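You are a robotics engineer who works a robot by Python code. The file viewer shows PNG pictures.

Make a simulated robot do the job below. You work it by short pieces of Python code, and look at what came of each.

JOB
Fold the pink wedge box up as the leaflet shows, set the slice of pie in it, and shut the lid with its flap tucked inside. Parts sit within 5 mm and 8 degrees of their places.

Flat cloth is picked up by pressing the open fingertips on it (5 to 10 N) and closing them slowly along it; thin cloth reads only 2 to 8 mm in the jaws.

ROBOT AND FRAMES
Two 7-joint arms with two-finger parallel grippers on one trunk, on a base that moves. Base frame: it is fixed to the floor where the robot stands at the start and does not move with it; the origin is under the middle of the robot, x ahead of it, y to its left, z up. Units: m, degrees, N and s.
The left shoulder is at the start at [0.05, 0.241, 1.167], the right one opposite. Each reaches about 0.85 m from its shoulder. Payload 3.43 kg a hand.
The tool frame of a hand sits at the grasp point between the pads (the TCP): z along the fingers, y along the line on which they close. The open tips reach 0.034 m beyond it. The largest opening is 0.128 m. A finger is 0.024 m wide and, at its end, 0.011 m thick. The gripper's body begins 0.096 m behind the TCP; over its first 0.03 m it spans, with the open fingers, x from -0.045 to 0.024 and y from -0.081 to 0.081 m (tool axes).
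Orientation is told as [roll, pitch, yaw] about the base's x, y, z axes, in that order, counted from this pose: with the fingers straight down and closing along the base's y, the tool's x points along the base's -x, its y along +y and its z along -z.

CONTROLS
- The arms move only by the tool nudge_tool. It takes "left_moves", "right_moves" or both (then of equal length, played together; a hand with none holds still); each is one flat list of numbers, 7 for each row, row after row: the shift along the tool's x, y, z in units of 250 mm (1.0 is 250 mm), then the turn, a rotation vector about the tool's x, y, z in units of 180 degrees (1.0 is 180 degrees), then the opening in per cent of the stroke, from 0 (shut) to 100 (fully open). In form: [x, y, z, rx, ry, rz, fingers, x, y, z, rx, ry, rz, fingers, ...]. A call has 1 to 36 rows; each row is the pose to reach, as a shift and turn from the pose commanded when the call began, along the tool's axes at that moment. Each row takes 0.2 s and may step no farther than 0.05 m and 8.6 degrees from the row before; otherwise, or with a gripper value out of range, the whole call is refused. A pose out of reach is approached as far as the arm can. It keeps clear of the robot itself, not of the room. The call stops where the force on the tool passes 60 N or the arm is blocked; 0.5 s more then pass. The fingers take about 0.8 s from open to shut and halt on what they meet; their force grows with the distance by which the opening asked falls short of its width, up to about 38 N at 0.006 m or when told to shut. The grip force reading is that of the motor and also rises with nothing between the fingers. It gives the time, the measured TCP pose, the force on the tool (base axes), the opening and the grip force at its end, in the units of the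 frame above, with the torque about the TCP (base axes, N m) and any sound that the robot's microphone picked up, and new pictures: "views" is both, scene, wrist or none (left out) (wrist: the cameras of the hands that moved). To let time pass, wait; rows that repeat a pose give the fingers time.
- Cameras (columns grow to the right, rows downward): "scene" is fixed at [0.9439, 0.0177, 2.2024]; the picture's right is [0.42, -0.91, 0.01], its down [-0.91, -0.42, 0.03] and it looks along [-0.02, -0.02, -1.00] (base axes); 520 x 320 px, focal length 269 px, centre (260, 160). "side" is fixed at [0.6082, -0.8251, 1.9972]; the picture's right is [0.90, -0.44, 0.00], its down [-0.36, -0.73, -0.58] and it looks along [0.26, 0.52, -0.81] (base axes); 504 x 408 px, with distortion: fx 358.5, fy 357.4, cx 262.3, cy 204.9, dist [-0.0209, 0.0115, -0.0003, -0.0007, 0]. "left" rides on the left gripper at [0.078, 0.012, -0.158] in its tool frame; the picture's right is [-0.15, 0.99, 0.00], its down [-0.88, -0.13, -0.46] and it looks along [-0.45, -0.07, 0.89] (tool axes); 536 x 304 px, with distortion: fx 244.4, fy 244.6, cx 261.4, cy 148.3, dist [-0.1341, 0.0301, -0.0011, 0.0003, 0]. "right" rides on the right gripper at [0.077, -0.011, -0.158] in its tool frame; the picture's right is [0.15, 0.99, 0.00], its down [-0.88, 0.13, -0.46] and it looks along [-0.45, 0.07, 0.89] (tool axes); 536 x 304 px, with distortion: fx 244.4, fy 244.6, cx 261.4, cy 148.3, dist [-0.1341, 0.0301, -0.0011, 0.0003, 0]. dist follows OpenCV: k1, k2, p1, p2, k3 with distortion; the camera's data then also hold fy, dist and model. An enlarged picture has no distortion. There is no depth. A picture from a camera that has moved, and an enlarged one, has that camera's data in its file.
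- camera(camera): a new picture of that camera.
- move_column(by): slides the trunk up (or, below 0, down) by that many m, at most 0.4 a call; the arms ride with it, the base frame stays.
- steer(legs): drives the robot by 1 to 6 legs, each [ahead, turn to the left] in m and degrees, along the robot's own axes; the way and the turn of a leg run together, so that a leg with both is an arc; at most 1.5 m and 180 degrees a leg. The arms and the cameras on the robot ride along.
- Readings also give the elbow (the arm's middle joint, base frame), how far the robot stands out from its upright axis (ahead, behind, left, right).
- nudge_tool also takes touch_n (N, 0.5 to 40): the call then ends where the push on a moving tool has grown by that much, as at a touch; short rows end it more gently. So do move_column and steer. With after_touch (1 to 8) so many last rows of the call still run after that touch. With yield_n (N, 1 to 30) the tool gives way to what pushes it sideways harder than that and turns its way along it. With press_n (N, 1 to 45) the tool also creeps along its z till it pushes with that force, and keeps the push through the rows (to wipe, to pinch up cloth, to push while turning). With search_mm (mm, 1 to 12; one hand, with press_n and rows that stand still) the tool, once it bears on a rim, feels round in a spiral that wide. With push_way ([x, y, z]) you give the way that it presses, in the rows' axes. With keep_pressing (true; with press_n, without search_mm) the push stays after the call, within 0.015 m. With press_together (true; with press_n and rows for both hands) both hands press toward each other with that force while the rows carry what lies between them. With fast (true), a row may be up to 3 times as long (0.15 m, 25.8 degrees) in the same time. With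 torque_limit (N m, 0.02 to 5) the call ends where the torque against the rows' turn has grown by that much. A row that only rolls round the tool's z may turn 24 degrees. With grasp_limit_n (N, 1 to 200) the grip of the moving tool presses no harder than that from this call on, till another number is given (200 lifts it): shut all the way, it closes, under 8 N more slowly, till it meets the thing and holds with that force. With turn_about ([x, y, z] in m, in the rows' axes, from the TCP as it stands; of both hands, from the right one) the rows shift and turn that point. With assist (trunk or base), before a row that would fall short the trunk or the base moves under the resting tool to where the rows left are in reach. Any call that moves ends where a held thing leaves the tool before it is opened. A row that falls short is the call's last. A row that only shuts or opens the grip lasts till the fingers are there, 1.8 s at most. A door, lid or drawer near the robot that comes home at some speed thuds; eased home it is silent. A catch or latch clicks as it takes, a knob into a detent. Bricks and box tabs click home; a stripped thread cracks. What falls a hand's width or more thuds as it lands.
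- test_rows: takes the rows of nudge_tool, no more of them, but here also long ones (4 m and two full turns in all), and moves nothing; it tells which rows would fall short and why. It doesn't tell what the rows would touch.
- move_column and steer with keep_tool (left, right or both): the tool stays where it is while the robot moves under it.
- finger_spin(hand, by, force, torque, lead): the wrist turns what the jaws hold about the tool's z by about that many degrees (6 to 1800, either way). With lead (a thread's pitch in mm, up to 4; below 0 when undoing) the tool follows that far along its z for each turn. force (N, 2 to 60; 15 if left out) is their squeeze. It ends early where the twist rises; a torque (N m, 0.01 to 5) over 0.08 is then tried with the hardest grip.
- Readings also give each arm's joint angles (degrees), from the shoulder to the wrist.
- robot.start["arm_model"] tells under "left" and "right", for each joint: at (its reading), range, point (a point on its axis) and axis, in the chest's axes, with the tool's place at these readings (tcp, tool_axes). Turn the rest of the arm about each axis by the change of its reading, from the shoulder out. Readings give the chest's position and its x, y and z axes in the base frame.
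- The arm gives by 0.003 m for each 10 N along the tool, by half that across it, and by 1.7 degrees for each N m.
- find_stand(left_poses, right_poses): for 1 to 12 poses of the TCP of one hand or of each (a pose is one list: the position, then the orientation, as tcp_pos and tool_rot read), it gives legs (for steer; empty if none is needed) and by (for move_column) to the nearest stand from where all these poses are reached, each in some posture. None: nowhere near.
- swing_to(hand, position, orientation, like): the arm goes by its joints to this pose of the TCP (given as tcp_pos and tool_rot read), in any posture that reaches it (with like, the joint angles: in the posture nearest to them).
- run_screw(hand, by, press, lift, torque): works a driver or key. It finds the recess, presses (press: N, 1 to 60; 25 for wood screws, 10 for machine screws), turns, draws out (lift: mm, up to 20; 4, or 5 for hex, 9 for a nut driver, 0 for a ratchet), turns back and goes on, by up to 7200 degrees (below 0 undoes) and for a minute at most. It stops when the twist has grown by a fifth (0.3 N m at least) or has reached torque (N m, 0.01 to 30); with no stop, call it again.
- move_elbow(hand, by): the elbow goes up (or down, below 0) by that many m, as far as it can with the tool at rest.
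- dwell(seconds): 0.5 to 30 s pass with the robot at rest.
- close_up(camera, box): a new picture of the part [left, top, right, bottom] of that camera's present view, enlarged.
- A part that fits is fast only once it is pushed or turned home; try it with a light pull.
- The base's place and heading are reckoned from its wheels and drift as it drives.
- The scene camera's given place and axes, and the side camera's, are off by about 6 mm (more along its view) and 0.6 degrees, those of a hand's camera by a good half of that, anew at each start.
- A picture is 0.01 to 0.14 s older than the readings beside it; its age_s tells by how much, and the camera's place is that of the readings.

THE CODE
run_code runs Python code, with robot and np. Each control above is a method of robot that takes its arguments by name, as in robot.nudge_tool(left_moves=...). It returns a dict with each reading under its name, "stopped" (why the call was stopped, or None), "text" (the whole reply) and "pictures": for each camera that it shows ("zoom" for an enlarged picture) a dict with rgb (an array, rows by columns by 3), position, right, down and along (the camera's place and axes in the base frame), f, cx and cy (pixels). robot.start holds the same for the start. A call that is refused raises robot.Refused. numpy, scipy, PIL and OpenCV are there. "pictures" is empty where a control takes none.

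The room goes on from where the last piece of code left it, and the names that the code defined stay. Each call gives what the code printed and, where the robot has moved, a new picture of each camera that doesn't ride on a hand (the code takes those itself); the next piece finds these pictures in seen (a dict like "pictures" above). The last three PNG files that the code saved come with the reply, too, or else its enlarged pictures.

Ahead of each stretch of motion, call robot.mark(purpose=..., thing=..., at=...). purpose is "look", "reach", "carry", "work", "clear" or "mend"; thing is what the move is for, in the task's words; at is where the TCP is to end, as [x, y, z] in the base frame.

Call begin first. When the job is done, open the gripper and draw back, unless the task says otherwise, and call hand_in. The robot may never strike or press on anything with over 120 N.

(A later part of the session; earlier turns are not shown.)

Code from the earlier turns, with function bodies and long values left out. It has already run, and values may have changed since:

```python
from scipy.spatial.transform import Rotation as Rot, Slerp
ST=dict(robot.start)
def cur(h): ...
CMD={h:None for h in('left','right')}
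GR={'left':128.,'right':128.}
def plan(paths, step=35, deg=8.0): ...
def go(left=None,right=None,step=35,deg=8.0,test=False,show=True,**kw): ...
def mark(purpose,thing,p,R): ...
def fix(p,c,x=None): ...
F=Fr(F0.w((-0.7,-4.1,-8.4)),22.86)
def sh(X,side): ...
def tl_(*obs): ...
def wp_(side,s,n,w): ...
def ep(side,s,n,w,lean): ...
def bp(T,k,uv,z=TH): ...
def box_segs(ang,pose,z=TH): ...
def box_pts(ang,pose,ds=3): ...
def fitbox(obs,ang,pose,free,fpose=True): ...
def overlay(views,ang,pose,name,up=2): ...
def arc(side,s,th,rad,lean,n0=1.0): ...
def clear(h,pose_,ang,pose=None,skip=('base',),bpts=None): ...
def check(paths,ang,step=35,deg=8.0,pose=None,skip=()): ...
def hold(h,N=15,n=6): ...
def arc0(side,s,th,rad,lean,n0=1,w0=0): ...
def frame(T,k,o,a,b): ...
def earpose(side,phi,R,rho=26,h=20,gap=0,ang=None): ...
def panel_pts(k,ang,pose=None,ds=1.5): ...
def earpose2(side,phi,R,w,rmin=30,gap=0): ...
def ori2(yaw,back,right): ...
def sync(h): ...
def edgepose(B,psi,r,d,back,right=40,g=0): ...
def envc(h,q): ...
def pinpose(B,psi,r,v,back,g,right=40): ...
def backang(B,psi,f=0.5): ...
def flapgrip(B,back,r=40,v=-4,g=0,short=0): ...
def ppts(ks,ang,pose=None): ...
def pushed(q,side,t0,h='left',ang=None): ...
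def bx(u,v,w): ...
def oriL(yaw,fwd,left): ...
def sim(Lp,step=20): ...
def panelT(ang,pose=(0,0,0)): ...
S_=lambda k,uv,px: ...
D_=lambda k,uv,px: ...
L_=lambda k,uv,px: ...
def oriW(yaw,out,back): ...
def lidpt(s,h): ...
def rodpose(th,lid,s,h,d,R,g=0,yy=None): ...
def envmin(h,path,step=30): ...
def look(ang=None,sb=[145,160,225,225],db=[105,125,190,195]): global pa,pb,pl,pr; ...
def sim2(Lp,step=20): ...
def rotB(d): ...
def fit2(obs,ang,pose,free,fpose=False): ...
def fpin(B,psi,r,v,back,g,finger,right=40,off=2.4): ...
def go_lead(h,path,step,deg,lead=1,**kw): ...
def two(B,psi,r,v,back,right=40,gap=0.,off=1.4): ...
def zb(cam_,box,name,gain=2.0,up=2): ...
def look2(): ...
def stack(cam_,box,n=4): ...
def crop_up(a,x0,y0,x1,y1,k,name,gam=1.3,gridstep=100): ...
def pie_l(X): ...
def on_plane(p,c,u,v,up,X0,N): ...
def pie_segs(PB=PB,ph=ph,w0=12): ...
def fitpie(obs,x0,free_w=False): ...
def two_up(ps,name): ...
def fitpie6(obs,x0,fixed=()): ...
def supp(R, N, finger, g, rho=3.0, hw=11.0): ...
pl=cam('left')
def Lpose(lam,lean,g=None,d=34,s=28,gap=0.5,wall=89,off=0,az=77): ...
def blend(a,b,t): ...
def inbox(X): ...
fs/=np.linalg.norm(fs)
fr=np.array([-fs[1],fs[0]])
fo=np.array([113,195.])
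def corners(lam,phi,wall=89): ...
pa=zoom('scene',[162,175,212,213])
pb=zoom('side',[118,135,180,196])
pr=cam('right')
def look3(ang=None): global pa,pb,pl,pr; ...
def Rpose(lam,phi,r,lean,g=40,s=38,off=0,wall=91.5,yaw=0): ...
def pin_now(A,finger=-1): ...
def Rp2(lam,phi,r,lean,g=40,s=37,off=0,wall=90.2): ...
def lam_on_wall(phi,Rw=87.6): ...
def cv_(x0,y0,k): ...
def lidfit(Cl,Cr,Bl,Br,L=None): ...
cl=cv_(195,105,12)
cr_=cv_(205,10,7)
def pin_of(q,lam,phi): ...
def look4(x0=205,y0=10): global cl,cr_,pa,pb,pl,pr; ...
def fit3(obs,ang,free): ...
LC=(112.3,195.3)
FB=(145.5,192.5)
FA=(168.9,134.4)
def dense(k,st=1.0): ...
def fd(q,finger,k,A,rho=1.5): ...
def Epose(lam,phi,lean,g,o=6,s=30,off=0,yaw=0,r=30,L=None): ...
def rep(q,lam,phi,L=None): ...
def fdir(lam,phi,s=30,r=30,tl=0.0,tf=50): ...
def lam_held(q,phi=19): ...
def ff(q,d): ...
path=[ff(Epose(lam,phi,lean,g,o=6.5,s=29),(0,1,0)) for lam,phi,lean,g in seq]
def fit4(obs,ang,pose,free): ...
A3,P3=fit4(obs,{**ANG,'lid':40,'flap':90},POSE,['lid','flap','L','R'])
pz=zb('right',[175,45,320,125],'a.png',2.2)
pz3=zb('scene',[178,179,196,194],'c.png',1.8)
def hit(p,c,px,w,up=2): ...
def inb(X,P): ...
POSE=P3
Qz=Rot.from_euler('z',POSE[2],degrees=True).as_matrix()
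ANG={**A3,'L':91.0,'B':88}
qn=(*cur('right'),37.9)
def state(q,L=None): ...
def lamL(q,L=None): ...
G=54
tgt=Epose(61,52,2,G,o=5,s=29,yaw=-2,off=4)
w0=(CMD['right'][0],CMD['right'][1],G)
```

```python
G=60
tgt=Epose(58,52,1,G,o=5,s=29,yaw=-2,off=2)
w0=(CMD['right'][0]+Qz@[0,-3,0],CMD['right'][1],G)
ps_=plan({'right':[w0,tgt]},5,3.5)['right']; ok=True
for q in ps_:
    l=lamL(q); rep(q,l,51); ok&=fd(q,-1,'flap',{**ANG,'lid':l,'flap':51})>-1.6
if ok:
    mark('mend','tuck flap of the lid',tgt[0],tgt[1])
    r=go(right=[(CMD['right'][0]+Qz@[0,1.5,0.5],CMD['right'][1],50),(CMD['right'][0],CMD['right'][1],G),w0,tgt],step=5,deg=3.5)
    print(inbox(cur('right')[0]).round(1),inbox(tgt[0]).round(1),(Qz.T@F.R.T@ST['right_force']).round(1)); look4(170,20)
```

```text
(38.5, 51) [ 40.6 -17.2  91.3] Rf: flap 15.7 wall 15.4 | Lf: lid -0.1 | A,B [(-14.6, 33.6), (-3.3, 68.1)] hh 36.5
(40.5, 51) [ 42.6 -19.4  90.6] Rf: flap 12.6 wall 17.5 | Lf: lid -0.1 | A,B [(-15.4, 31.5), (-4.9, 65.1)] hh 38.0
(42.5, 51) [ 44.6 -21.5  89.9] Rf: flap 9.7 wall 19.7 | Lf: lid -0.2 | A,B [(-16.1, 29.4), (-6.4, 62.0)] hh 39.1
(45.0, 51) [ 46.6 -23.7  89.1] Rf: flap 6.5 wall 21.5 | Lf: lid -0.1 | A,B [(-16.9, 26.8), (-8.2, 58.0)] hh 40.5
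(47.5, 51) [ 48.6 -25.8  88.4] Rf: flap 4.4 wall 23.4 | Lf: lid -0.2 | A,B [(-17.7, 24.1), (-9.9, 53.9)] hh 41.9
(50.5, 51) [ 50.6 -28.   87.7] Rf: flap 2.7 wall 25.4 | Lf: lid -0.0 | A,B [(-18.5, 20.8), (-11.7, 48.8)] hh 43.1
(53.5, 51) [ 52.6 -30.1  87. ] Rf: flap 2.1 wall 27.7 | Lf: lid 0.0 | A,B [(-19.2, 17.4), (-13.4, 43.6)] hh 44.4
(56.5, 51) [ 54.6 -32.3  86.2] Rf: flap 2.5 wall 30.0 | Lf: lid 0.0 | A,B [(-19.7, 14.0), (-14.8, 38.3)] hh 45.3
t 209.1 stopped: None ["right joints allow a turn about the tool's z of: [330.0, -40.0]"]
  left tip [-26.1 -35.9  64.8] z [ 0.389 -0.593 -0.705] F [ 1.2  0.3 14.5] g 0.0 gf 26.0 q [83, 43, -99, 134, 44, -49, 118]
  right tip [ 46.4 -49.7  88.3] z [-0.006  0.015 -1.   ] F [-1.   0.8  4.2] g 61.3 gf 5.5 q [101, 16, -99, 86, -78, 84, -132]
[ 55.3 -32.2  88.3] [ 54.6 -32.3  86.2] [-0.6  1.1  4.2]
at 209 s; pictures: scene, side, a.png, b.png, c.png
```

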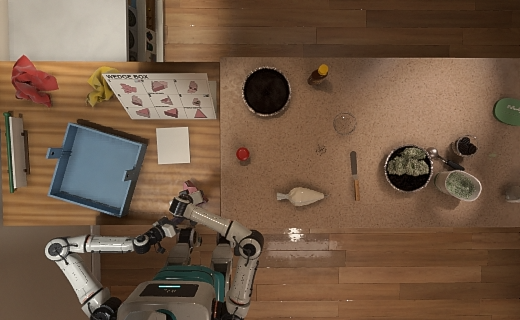

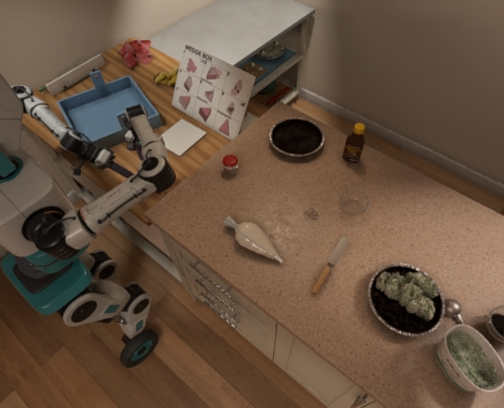

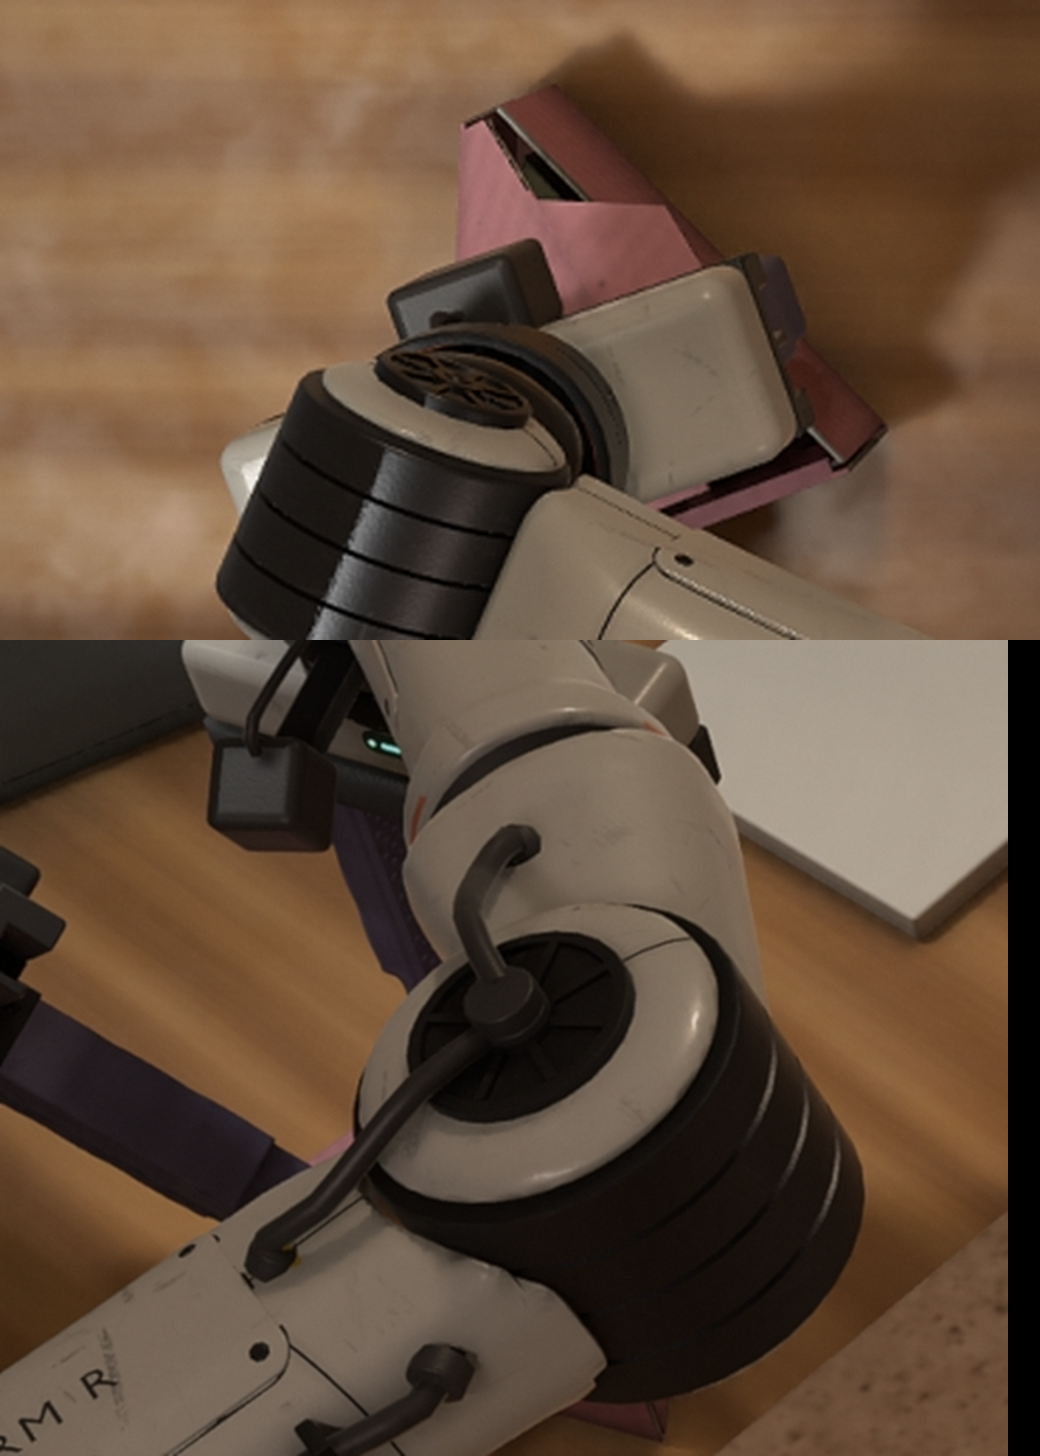

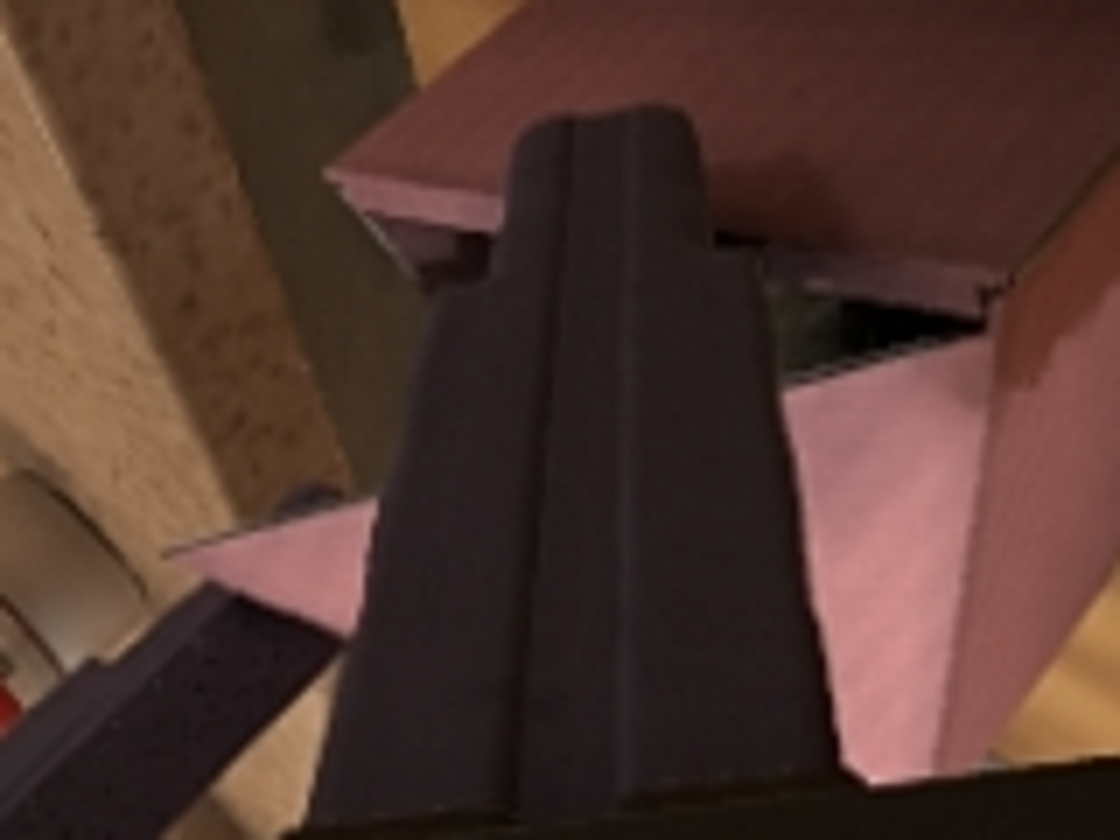

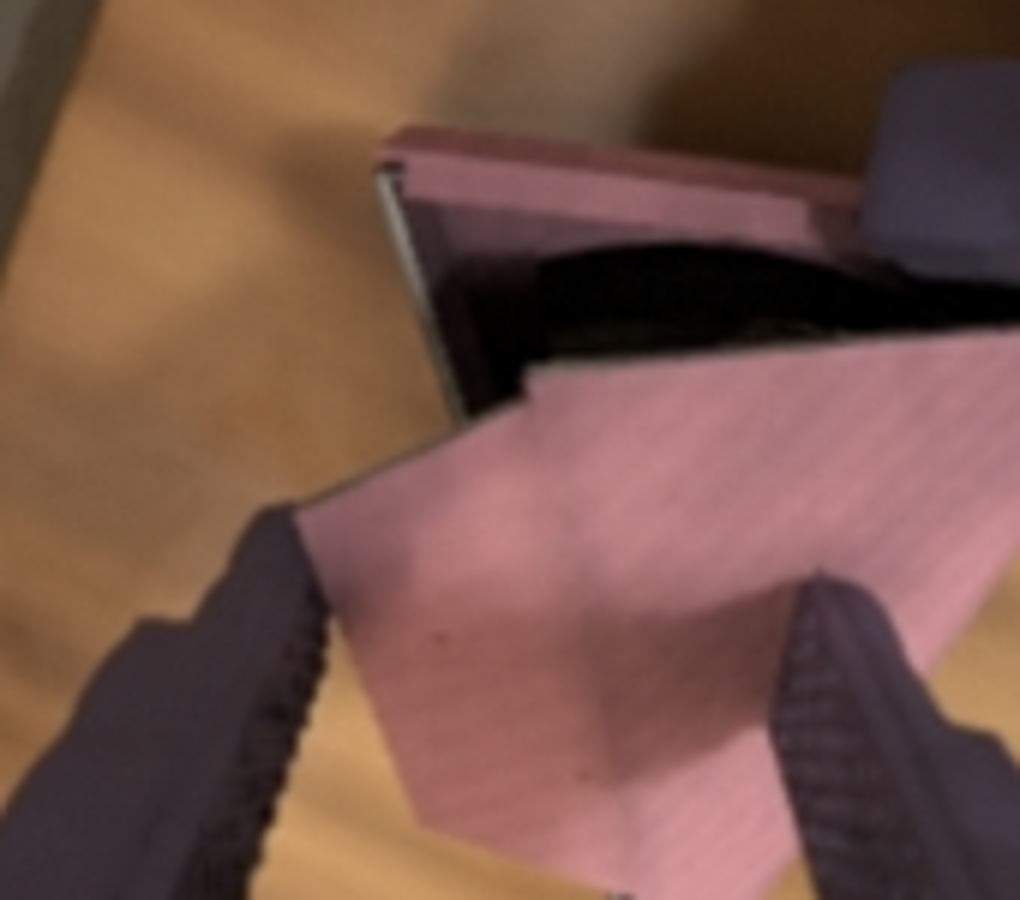

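```python
obs=[(pl,'left','lid',LC,0,cl(163,556)),(pa,'scene','flap',FA,0,(666,206)),
     (pr,'right','lid',LC,0,cr_(524,374)),(pr,'right','flap',FB,0,cr_(295,515)),(pr,'right','flap',FA,0,cr_(420,823)),
     (pa,'scene','R',(154.4,-64.7),0.9,(501,110)),(pa,'scene','L',(154.2,64.2),0,(462,126)),(pa,'scene','base',(130,-7),0,(555,84)),(pa,'scene','base',(0,-62),0,(886,427)),(pa,'scene','R',(24.4,-119.7),0.9,(846,463)),
     (pr,'right','R',(24.4,-119.7),0.9,cr_(383,176)),(pr,'right','base',(0,-62),0,cr_(408,135)),(pb,'side','base',(0,-62),0,(664,1439-640)),(pl,'left','L',(24.2,119.2),0,cl(1003,294))]
A3,P3=fit4(obs,{**ANG,'lid':55,'flap':30},POSE,['lid','flap','L','R'])
POSE=P3; Qz=Rot.from_euler('z',POSE[2],degrees=True).as_matrix(); ANG=dict(A3)
qn=(*cur('right'),61.3); rep(qn,round(ANG['lid'],1),round(ANG['flap'],1))
T=panelT(ANG,POSE); print([(s,((bp(T,'flap',fo+fs*s+fr*30,0)-qn[0])@qn[1]).round(1)) for s in(15,20,25,30)])
zb('scene',[174,178,208,206],'a.png',1.4); zb('left',[270,120,330,165],'b.png',2); zb('right',[200,30,300,130],'c.png',1.6)
```

```text
[-15.5 -41.2  22.3] {'lid': 52.4, 'flap': 30.6, 'L': 92.7, 'R': 89.9} [0.3 0.5 0.6 0.1 0.3 0.4 0.2 0.5 0.7 0.5 0.4 0.3 0.3 0.3]
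(np.float64(52.4), np.float64(30.6)) [ 54.  -31.4  88.3] Rf: flap -0.3 wall 31.2 | Lf: lid 1.4 | A,B [(-22.6, 26.2), (-16.6, 51.9)] hh 43.4
[(15, array([ 17.8, -33.4, -27.4])), (20, array([ 13.5, -31.9, -25.3])), (25, array([  9.2, -30.4, -23.2])), (30, array([  4.9, -29. , -21.2]))]
at 209 s; pictures: a.png, b.png, c.png
```

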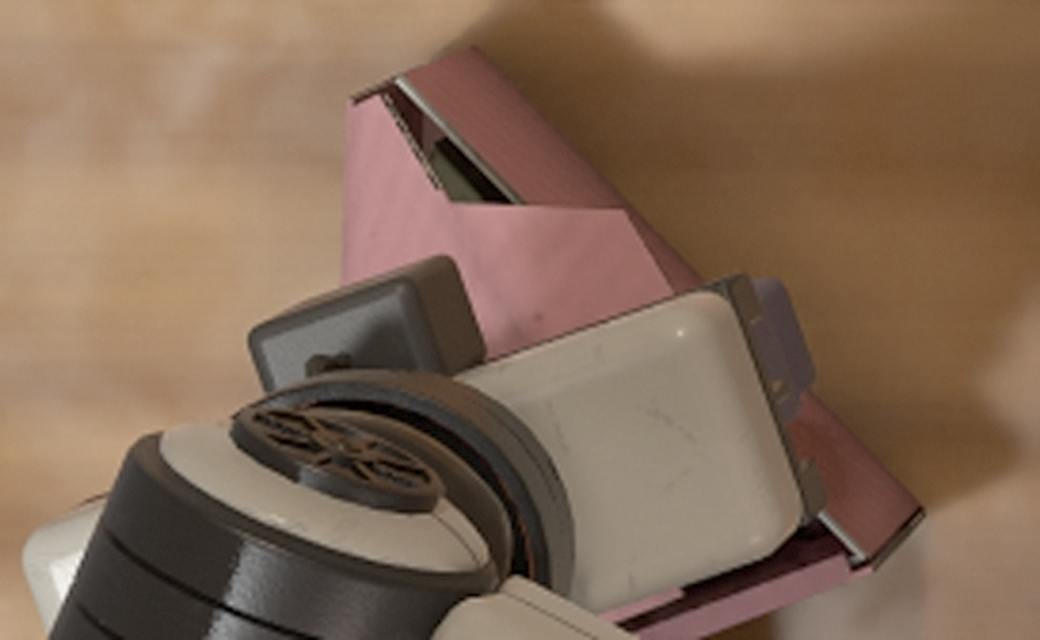

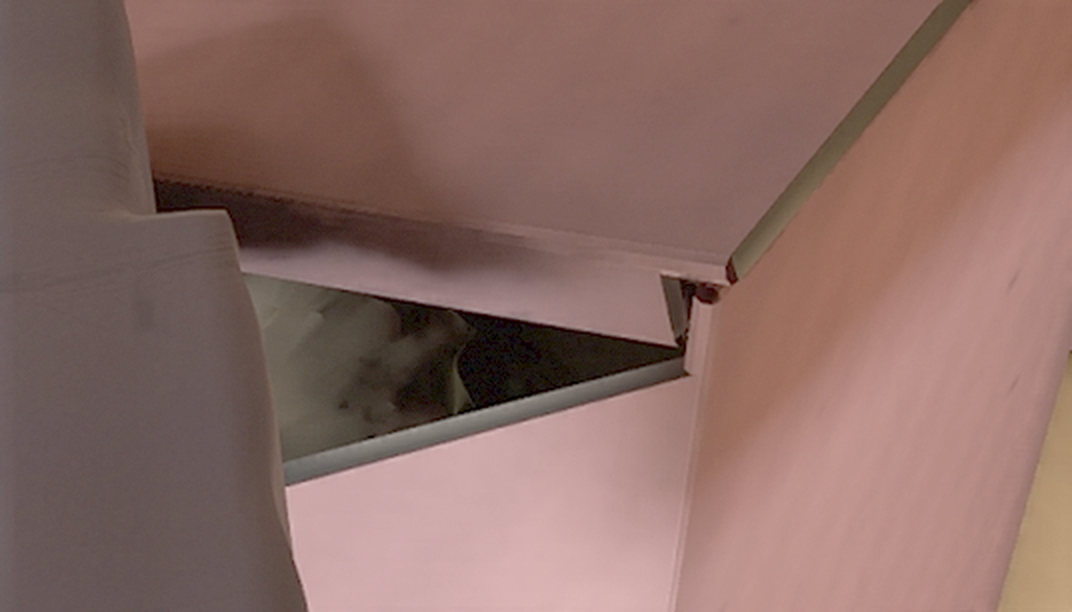

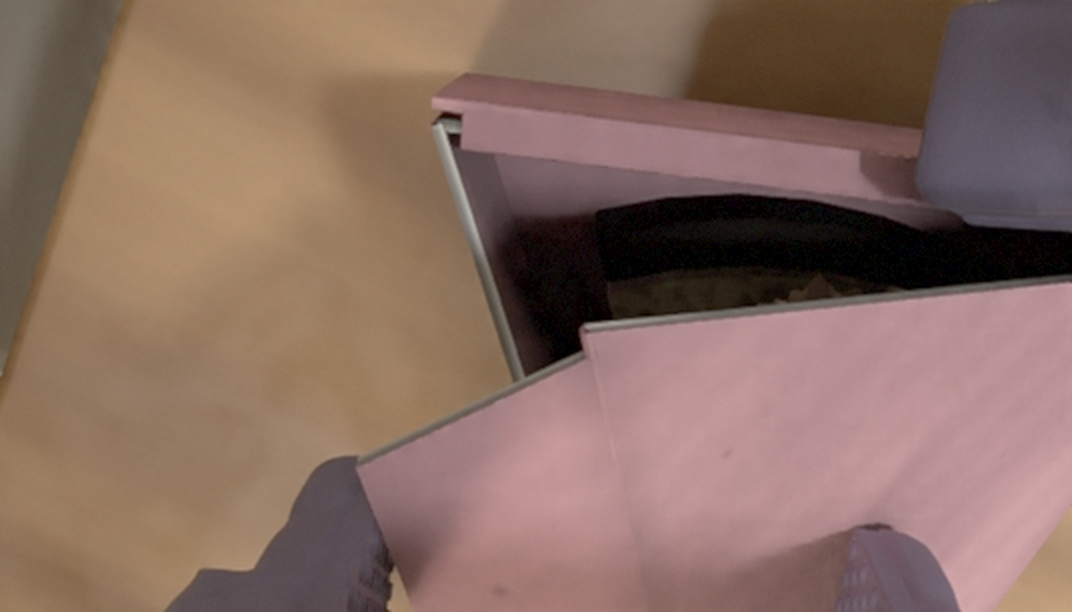

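```python
for lean in(0,2,4,6):
    q=Epose(69,36,lean,60,o=5.5,s=28,yaw=-2,off=3); rep(q,69,36); print(lamL(q))
tgt=Epose(69,36,5,60,o=5.5,s=28,yaw=-2,off=3)
w0=(CMD['right'][0]+Qz@[1,-5,2],CMD['right'][1],60)
ok=True
for q in plan({'right':[w0,tgt]},5,3.5)['right']:
    l=lamL(q)+2; rep(q,l,31); ok&=fd(q,-1,'flap',{**ANG,'lid':l,'flap':31})>1.0
print(ok)
```

```text
(69, 36) [ 54.3 -42.6  70.9] Rf: flap 3.0 wall 27.2 | Lf: lid -4.6 | A,B [(-25.1, 4.2), (-23.3, 18.5)] hh 41.2
75.5
(69, 36) [ 54.3 -42.4  71.8] Rf: flap 3.0 wall 27.0 | Lf: lid -3.1 | A,B [(-25.1, 4.2), (-23.3, 18.5)] hh 41.4
73.5
(69, 36) [ 54.3 -42.1  72.8] Rf: flap 3.0 wall 26.8 | Lf: lid -1.7 | A,B [(-25.1, 4.2), (-23.3, 18.5)] hh 41.7
71.0
(69, 36) [ 54.3 -41.9  73.7] Rf: flap 3.0 wall 26.6 | Lf: lid 0.1 | A,B [(-25.1, 4.2), (-23.3, 18.5)] hh 42.2
68.5
(55.5, 31) [ 53.8 -34.   87.2] Rf: flap -0.4 wall 31.1 | Lf: lid 1.5 | A,B [(-23.5, 22.5), (-18.5, 46.2)] hh 43.4
(56.0, 31) [ 54.3 -36.5  88.2] Rf: flap 1.8 wall 33.4 | Lf: lid 1.6 | A,B [(-23.6, 22.0), (-18.8, 45.3)] hh 44.3
(60.0, 31) [ 54.3 -37.9  84.5] Rf: flap 1.3 wall 30.9 | Lf: lid 1.7 | A,B [(-24.6, 17.3), (-20.8, 38.0)] hh 43.6
(64.0, 31) [ 54.3 -39.3  80.7] Rf: flap 1.0 wall 28.9 | Lf: lid 1.7 | A,B [(-25.4, 12.6), (-22.5, 30.5)] hh 43.0
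(68.0, 31) [ 54.3 -40.6  77. ] Rf: flap 1.0 wall 27.5 | Lf: lid 1.7 | A,B [(-25.9, 7.8), (-23.9, 22.8)] hh 42.4
(72.0, 31) [ 54.3 -42.   73.3] Rf: flap 1.3 wall 26.7 | Lf: lid 1.6 | A,B [(-26.2, 3.0), (-24.8, 15.0)] hh 41.9
False
at 209 s; pictures: none, as the robot has not moved
```

```python
tgt=Epose(69,36,6,60,o=5.5,s=28,yaw=-2,off=5)
w0=(CMD['right'][0]+Qz@[1,-7,2],CMD['right'][1],60)
mark('mend','tuck flap of the lid',tgt[0],tgt[1])
r=go(right=[w0,tgt],step=4.5,deg=3.5)
print(inbox(cur('right')[0]).round(1),inbox(tgt[0]).round(1),(Qz.T@F.R.T@ST['right_force']).round(1)); look4(170,20)
```

```text
t 210.8 stopped: None ["right joints allow a turn about the tool's z of: [330.0, -30.0]"]
  left tip [-26.4 -36.1  64.8] z [ 0.388 -0.593 -0.705] F [ 0.6  0.8 15.3] g 0.0 gf 26.0 q [83, 43, -99, 134, 44, -49, 118]
  right tip [ 52.9 -61.7  72.6] z [-0.041  0.091 -0.995] F [ 0.3 -0.7 -0.1] g 59.7 gf 0.0 q [98, 21, -99, 86, -78, 81, -136]
[ 55.5 -44.9  72.6] [ 54.2 -43.9  73.5] [-0.  -0.7 -0.1]
at 211 s; pictures: scene, side, a.png, b.png, c.png
```

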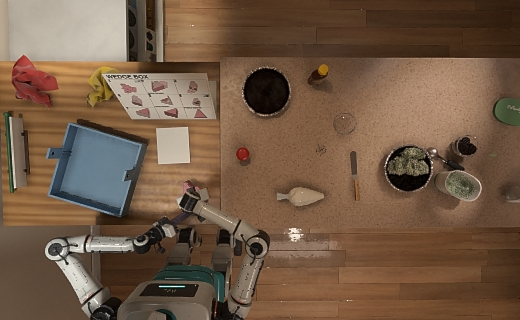

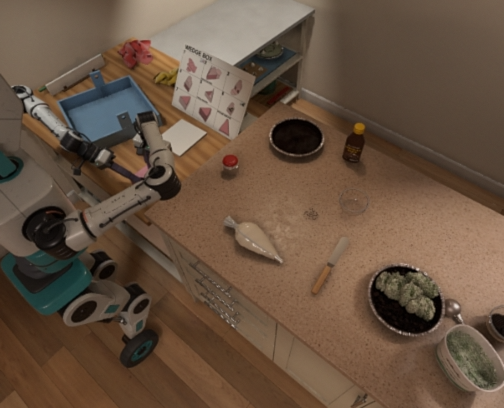

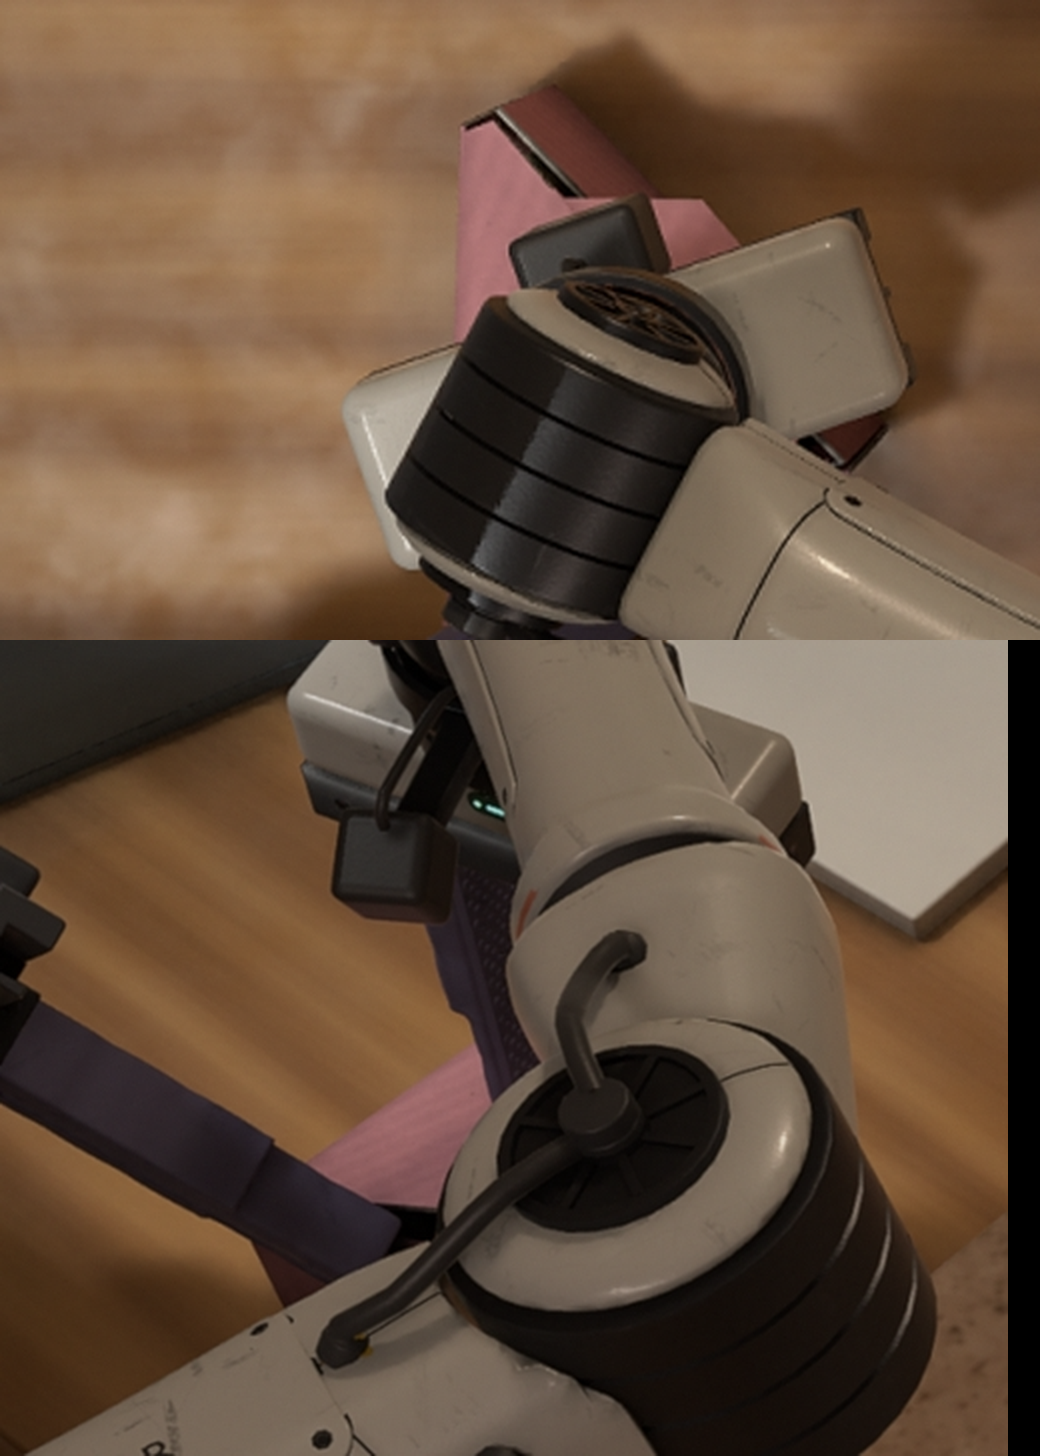

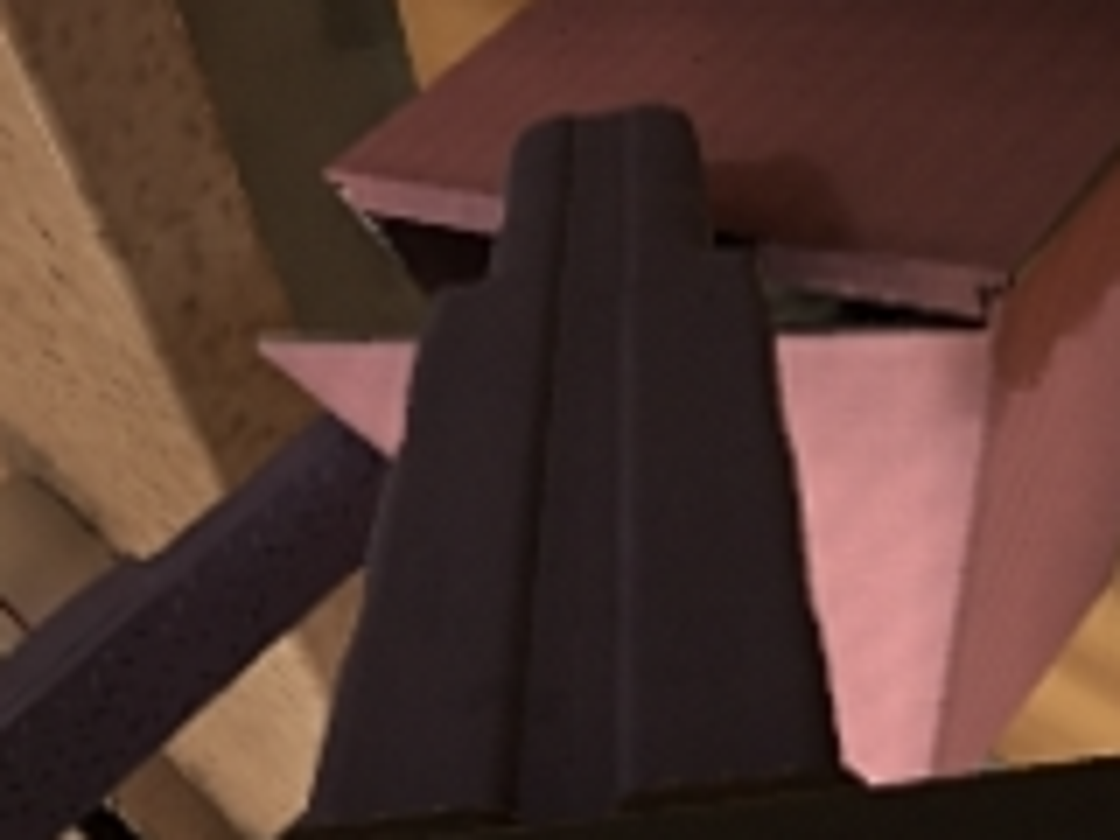

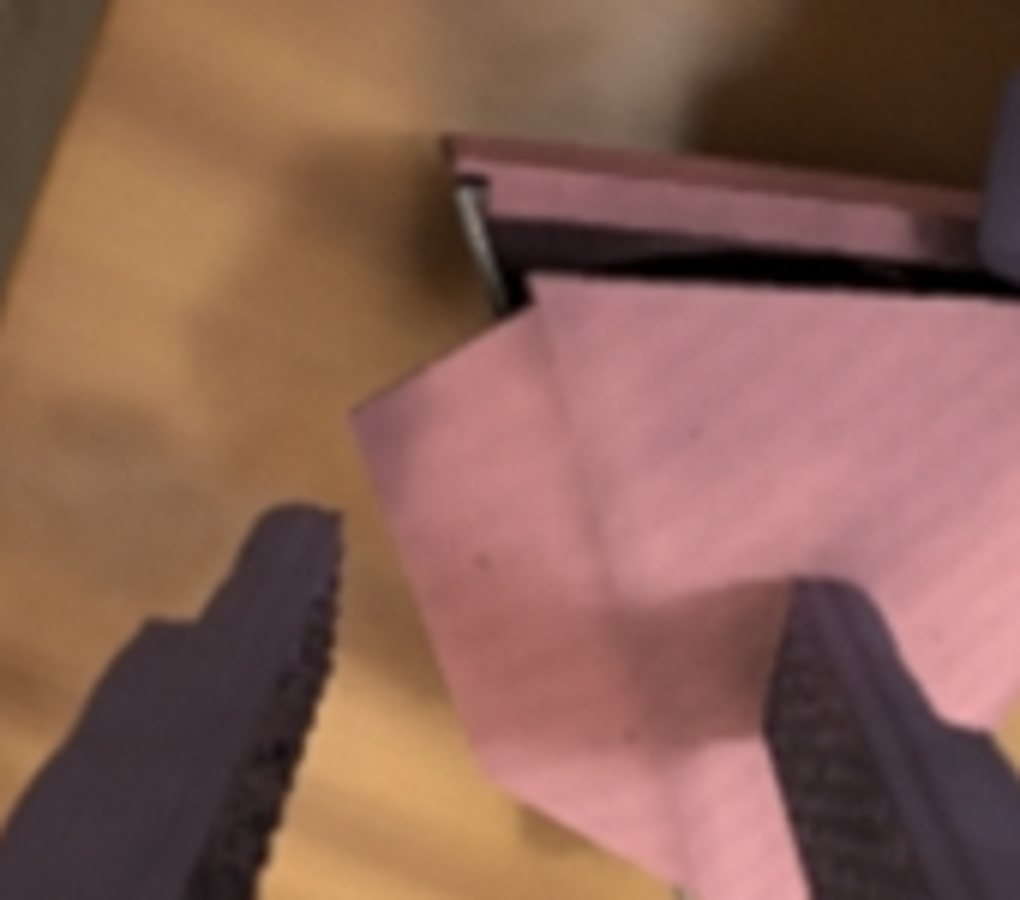

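```python
obs=[(pl,'left','lid',LC,0,cl(257,344)),(pa,'scene','flap',FA,0,(701,199)),
     (pr,'right','lid',LC,0,cr_(528,276)),(pr,'right','flap',FB,0,cr_(350,415)),(pr,'right','flap',FA,0,cr_(486,775)),
     (pa,'scene','R',(154.4,-64.7),0.9,(500,110)),(pa,'scene','L',(154.2,64.2),0,(461,128)),(pa,'scene','base',(130,-7),0,(554,84)),(pa,'scene','base',(0,-62),0,(886,427)),(pa,'scene','R',(24.4,-119.7),0.9,(844,463)),
     (pr,'right','R',(24.4,-119.7),0.9,cr_(462,188)),(pr,'right','base',(0,-62),0,cr_(447,145)),(pl,'left','L',(24.2,119.2),0,cl(1003,294))]
A3,P3=fit4(obs,{**ANG,'lid':72,'flap':30},POSE,['lid','flap','L','R'])
ANG=dict(A3); POSE=P3; Qz=Rot.from_euler('z',POSE[2],degrees=True).as_matrix()
qn=(*cur('right'),59.7); rep(qn,round(ANG['lid'],1),round(ANG['flap'],1))
T=panelT(ANG,POSE); print([(s,((bp(T,'flap',fo+fs*s+fr*30,0)-qn[0])@qn[1]).round(1)) for s in(25,28,31)])
for L in(92.7,89):
  for lam,phi,lean in[(72,34,5),(69,50,8),(63,68,9),(56,85,9),(51,100,9),(50,106,9),(55,106,9),(59,106,9)]:
    q=Epose(lam+92.7-L,phi,lean,60,o=4.5,s=29,yaw=-2,L=L); rep(q,round(lam+92.7-L,1),phi,L)
```

```text
[-15.6 -41.4  22.6] {'lid': 73.2, 'flap': 37.8, 'L': 92.8, 'R': 89.9} [0.5 1.4 1.3 0.8 0.4 0.2 0.1 0.8 0.8 0.8 0.6 0.4 0.4]
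(np.float64(73.2), np.float64(37.8)) [ 55.5 -45.   72.6] Rf: flap 6.0 wall 29.1 | Lf: lid 1.9 | A,B [(-24.9, -1.8), (-23.7, 9.4)] hh 44.3
[(25, array([ 15.9, -26.6,  -0.9])), (28, array([ 13.2, -25.4,  -0.3])), (31, array([ 10.6, -24.2,   0.3]))]
(72.0, 34) [ 55.3 -39.7  69.9] Rf: flap 0.2 wall 23.9 | Lf: lid -0.8 | A,B [(-25.7, 1.6), (-24.3, 13.6)] hh 42.1
(69.0, 50) [ 52.6 -35.9  69.6] Rf: flap 0.2 wall 19.0 | Lf: lid -1.2 | A,B [(-21.6, -2.2), (-19.8, 12.2)] hh 39.3
(63.0, 68) [ 49.1 -29.5  73.6] Rf: flap 0.2 wall 13.9 | Lf: lid -0.1 | A,B [(-15.3, -2.1), (-12.4, 16.7)] hh 36.6
(56.0, 85) [ 45.9 -21.5  80. ] Rf: flap 0.2 wall 14.4 | Lf: lid 3.4 | A,B [(-7.9, 0.6), (-3.3, 24.2)] hh 34.5
(51.0, 100) [ 43.2 -13.4  84.6] Rf: flap 0.2 wall 17.4 | Lf: lid 7.3 | A,B [(-0.4, 2.7), (5.6, 29.5)] hh 32.4
(50.0, 106) [ 42.1 -10.2  85.2] Rf: flap 0.2 wall 17.9 | Lf: lid 8.7 | A,B [(2.7, 2.8), (9.0, 30.3)] hh 31.4
(55.0, 106) [ 41.4 -11.9  78.1] Rf: flap 0.2 wall 10.8 | Lf: lid 4.9 | A,B [(2.7, -1.8), (7.4, 22.5)] hh 29.0
(59.0, 106) [ 41.  -12.8  72.4] Rf: flap 0.2 wall 5.1 | Lf: lid 1.7 | A,B [(2.8, -5.5), (6.4, 16.2)] hh 27.1
(75.7, 34) [ 56.9 -36.   70. ] Rf: flap 0.2 wall 21.3 | Lf: lid -0.8 | A,B [(-22.9, 1.6), (-21.5, 13.7)] hh 43.2
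(72.7, 50) [ 54.2 -32.2  69.7] Rf: flap 0.2 wall 16.4 | Lf: lid -1.2 | A,B [(-18.8, -2.1), (-17.0, 12.3)] hh 40.6
(66.7, 68) [ 50.7 -25.9  73.7] Rf: flap 0.2 wall 11.8 | Lf: lid -0.1 | A,B [(-12.5, -2.0), (-9.6, 16.8)] hh 37.8
(59.7, 85) [ 47.4 -17.8  80.1] Rf: flap 0.2 wall 13.9 | Lf: lid 3.4 | A,B [(-5.1, 0.7), (-0.5, 24.3)] hh 35.7
(54.7, 100) [44.8 -9.7 84.6] Rf: flap 0.2 wall 17.3 | Lf: lid 7.3 | A,B [(2.4, 2.7), (8.4, 29.6)] hh 33.7
(53.7, 106) [43.7 -6.5 85.3] Rf: flap 0.2 wall 17.9 | Lf: lid 8.7 | A,B [(5.5, 2.9), (11.8, 30.4)] hh 32.6
(58.7, 106) [43.  -8.2 78.2] Rf: flap 0.2 wall 10.9 | Lf: lid 4.9 | A,B [(5.5, -1.8), (10.2, 22.6)] hh 30.2
(62.7, 106) [42.6 -9.1 72.4] Rf: flap 0.2 wall 5.1 | Lf: lid 1.7 | A,B [(5.6, -5.5), (9.2, 16.2)] hh 28.4
at 211 s; pictures: none, as the robot has not moved
```

```python
seq=[(73.2,37.8,11,92.8,2.5,3),(72.5,42,11,92.8,0,3),(69,53,11,92.8,0,3.5),(62.5,68,10,92.8,0,3.5),(55,85,8,92.8,0,3.5),(51.5,95,7,92.8,0,3),(51.5,100,6,91.5,0,1.6),(53,105,6,89.5,0,1.5)]
path=[]
for lam,phi,lean,L,off,st in seq:
    q=Epose(lam,phi,lean,60,o=3,s=29,yaw=-2,L=L,off=off); rep(q,lam,phi,L); path.append((*ff(q,(-0.7,0.8,0.3)),st))
print(len(plan({'right':path},3,3)['right']))
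mark('work','tuck flap of the lid',path[-1][0],path[-1][1])
rows=plan({'right':path},3,3)['right']
r=go(right=path,step=3,deg=3,touch_n=3.5)
print(inbox(cur('right')[0]).round(1),inbox(path[-1][0]).round(1),(Qz.T@F.R.T@ST['right_force']).round(1)); look4(170,20)
```

```text
(73.2, 37.8) [ 54.5 -41.8  70. ] Rf: flap 2.5 wall 24.8 | Lf: lid 2.7 | A,B [(-24.9, -1.8), (-23.7, 9.3)] hh 42.6
(72.5, 42) [ 53.9 -38.5  69.8] Rf: flap 0.2 wall 21.4 | Lf: lid 2.6 | A,B [(-23.9, -2.9), (-22.6, 8.7)] hh 41.4
(69, 53) [ 52.  -35.4  71.3] Rf: flap 0.2 wall 18.3 | Lf: lid 1.8 | A,B [(-20.7, -3.5), (-18.9, 10.8)] hh 39.5
(62.5, 68) [ 49.1 -29.8  76.3] Rf: flap 0.2 wall 15.4 | Lf: lid 2.4 | A,B [(-15.4, -1.6), (-12.4, 17.4)] hh 37.4
(55, 85) [ 46.  -21.6  82.4] Rf: flap 0.2 wall 17.2 | Lf: lid 4.4 | A,B [(-7.9, 1.5), (-3.1, 25.8)] hh 34.9
(51.5, 95) [ 44.2 -16.2  85. ] Rf: flap 0.2 wall 19.5 | Lf: lid 6.1 | A,B [(-3.0, 2.9), (2.9, 29.4)] hh 33.3
(51.5, 100) [ 43.8 -12.2  85.5] Rf: flap 0.2 wall 20.3 | Lf: lid 6.5 | A,B [(0.5, 3.4), (6.8, 30.7)] hh 32.7
(53, 105) [43.7 -7.7 85.6] Rf: flap 0.2 wall 20.3 | Lf: lid 7.4 | A,B [(4.6, 3.2), (11.0, 30.8)] hh 32.1
23
t 213.1 stopped: stopped in row 9 (right hand): the force on the tool changed by as much as was asked; the commanded pose now lies on the row's line, as far along as the tool got ["right joints allow a turn about the tool's z of: [330.0, -30.0]", "stopped in row 9 (right hand): the force on the tool changed by as much as was asked; the commanded pose now lies on the row's line, as far along as the tool got"]
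  left tip [-27.7 -36.7  65.3] z [ 0.387 -0.594 -0.706] F [-0.4  0.7 15.9] g 0.0 gf 26.3 q [83, 43, -99, 134, 44, -49, 118]
  right tip [ 45.4 -52.   73.1] z [-0.07   0.167 -0.984] F [1.2 0.9 0.7] g 60.2 gf 1.8 q [96, 23, -97, 87, -76, 79, -137]
[ 52.2 -33.2  73.1] [43.  -6.9 85.9] [1.5 0.3 0.7]
at 213 s; pictures: scene, side, a.png, b.png, c.png
```

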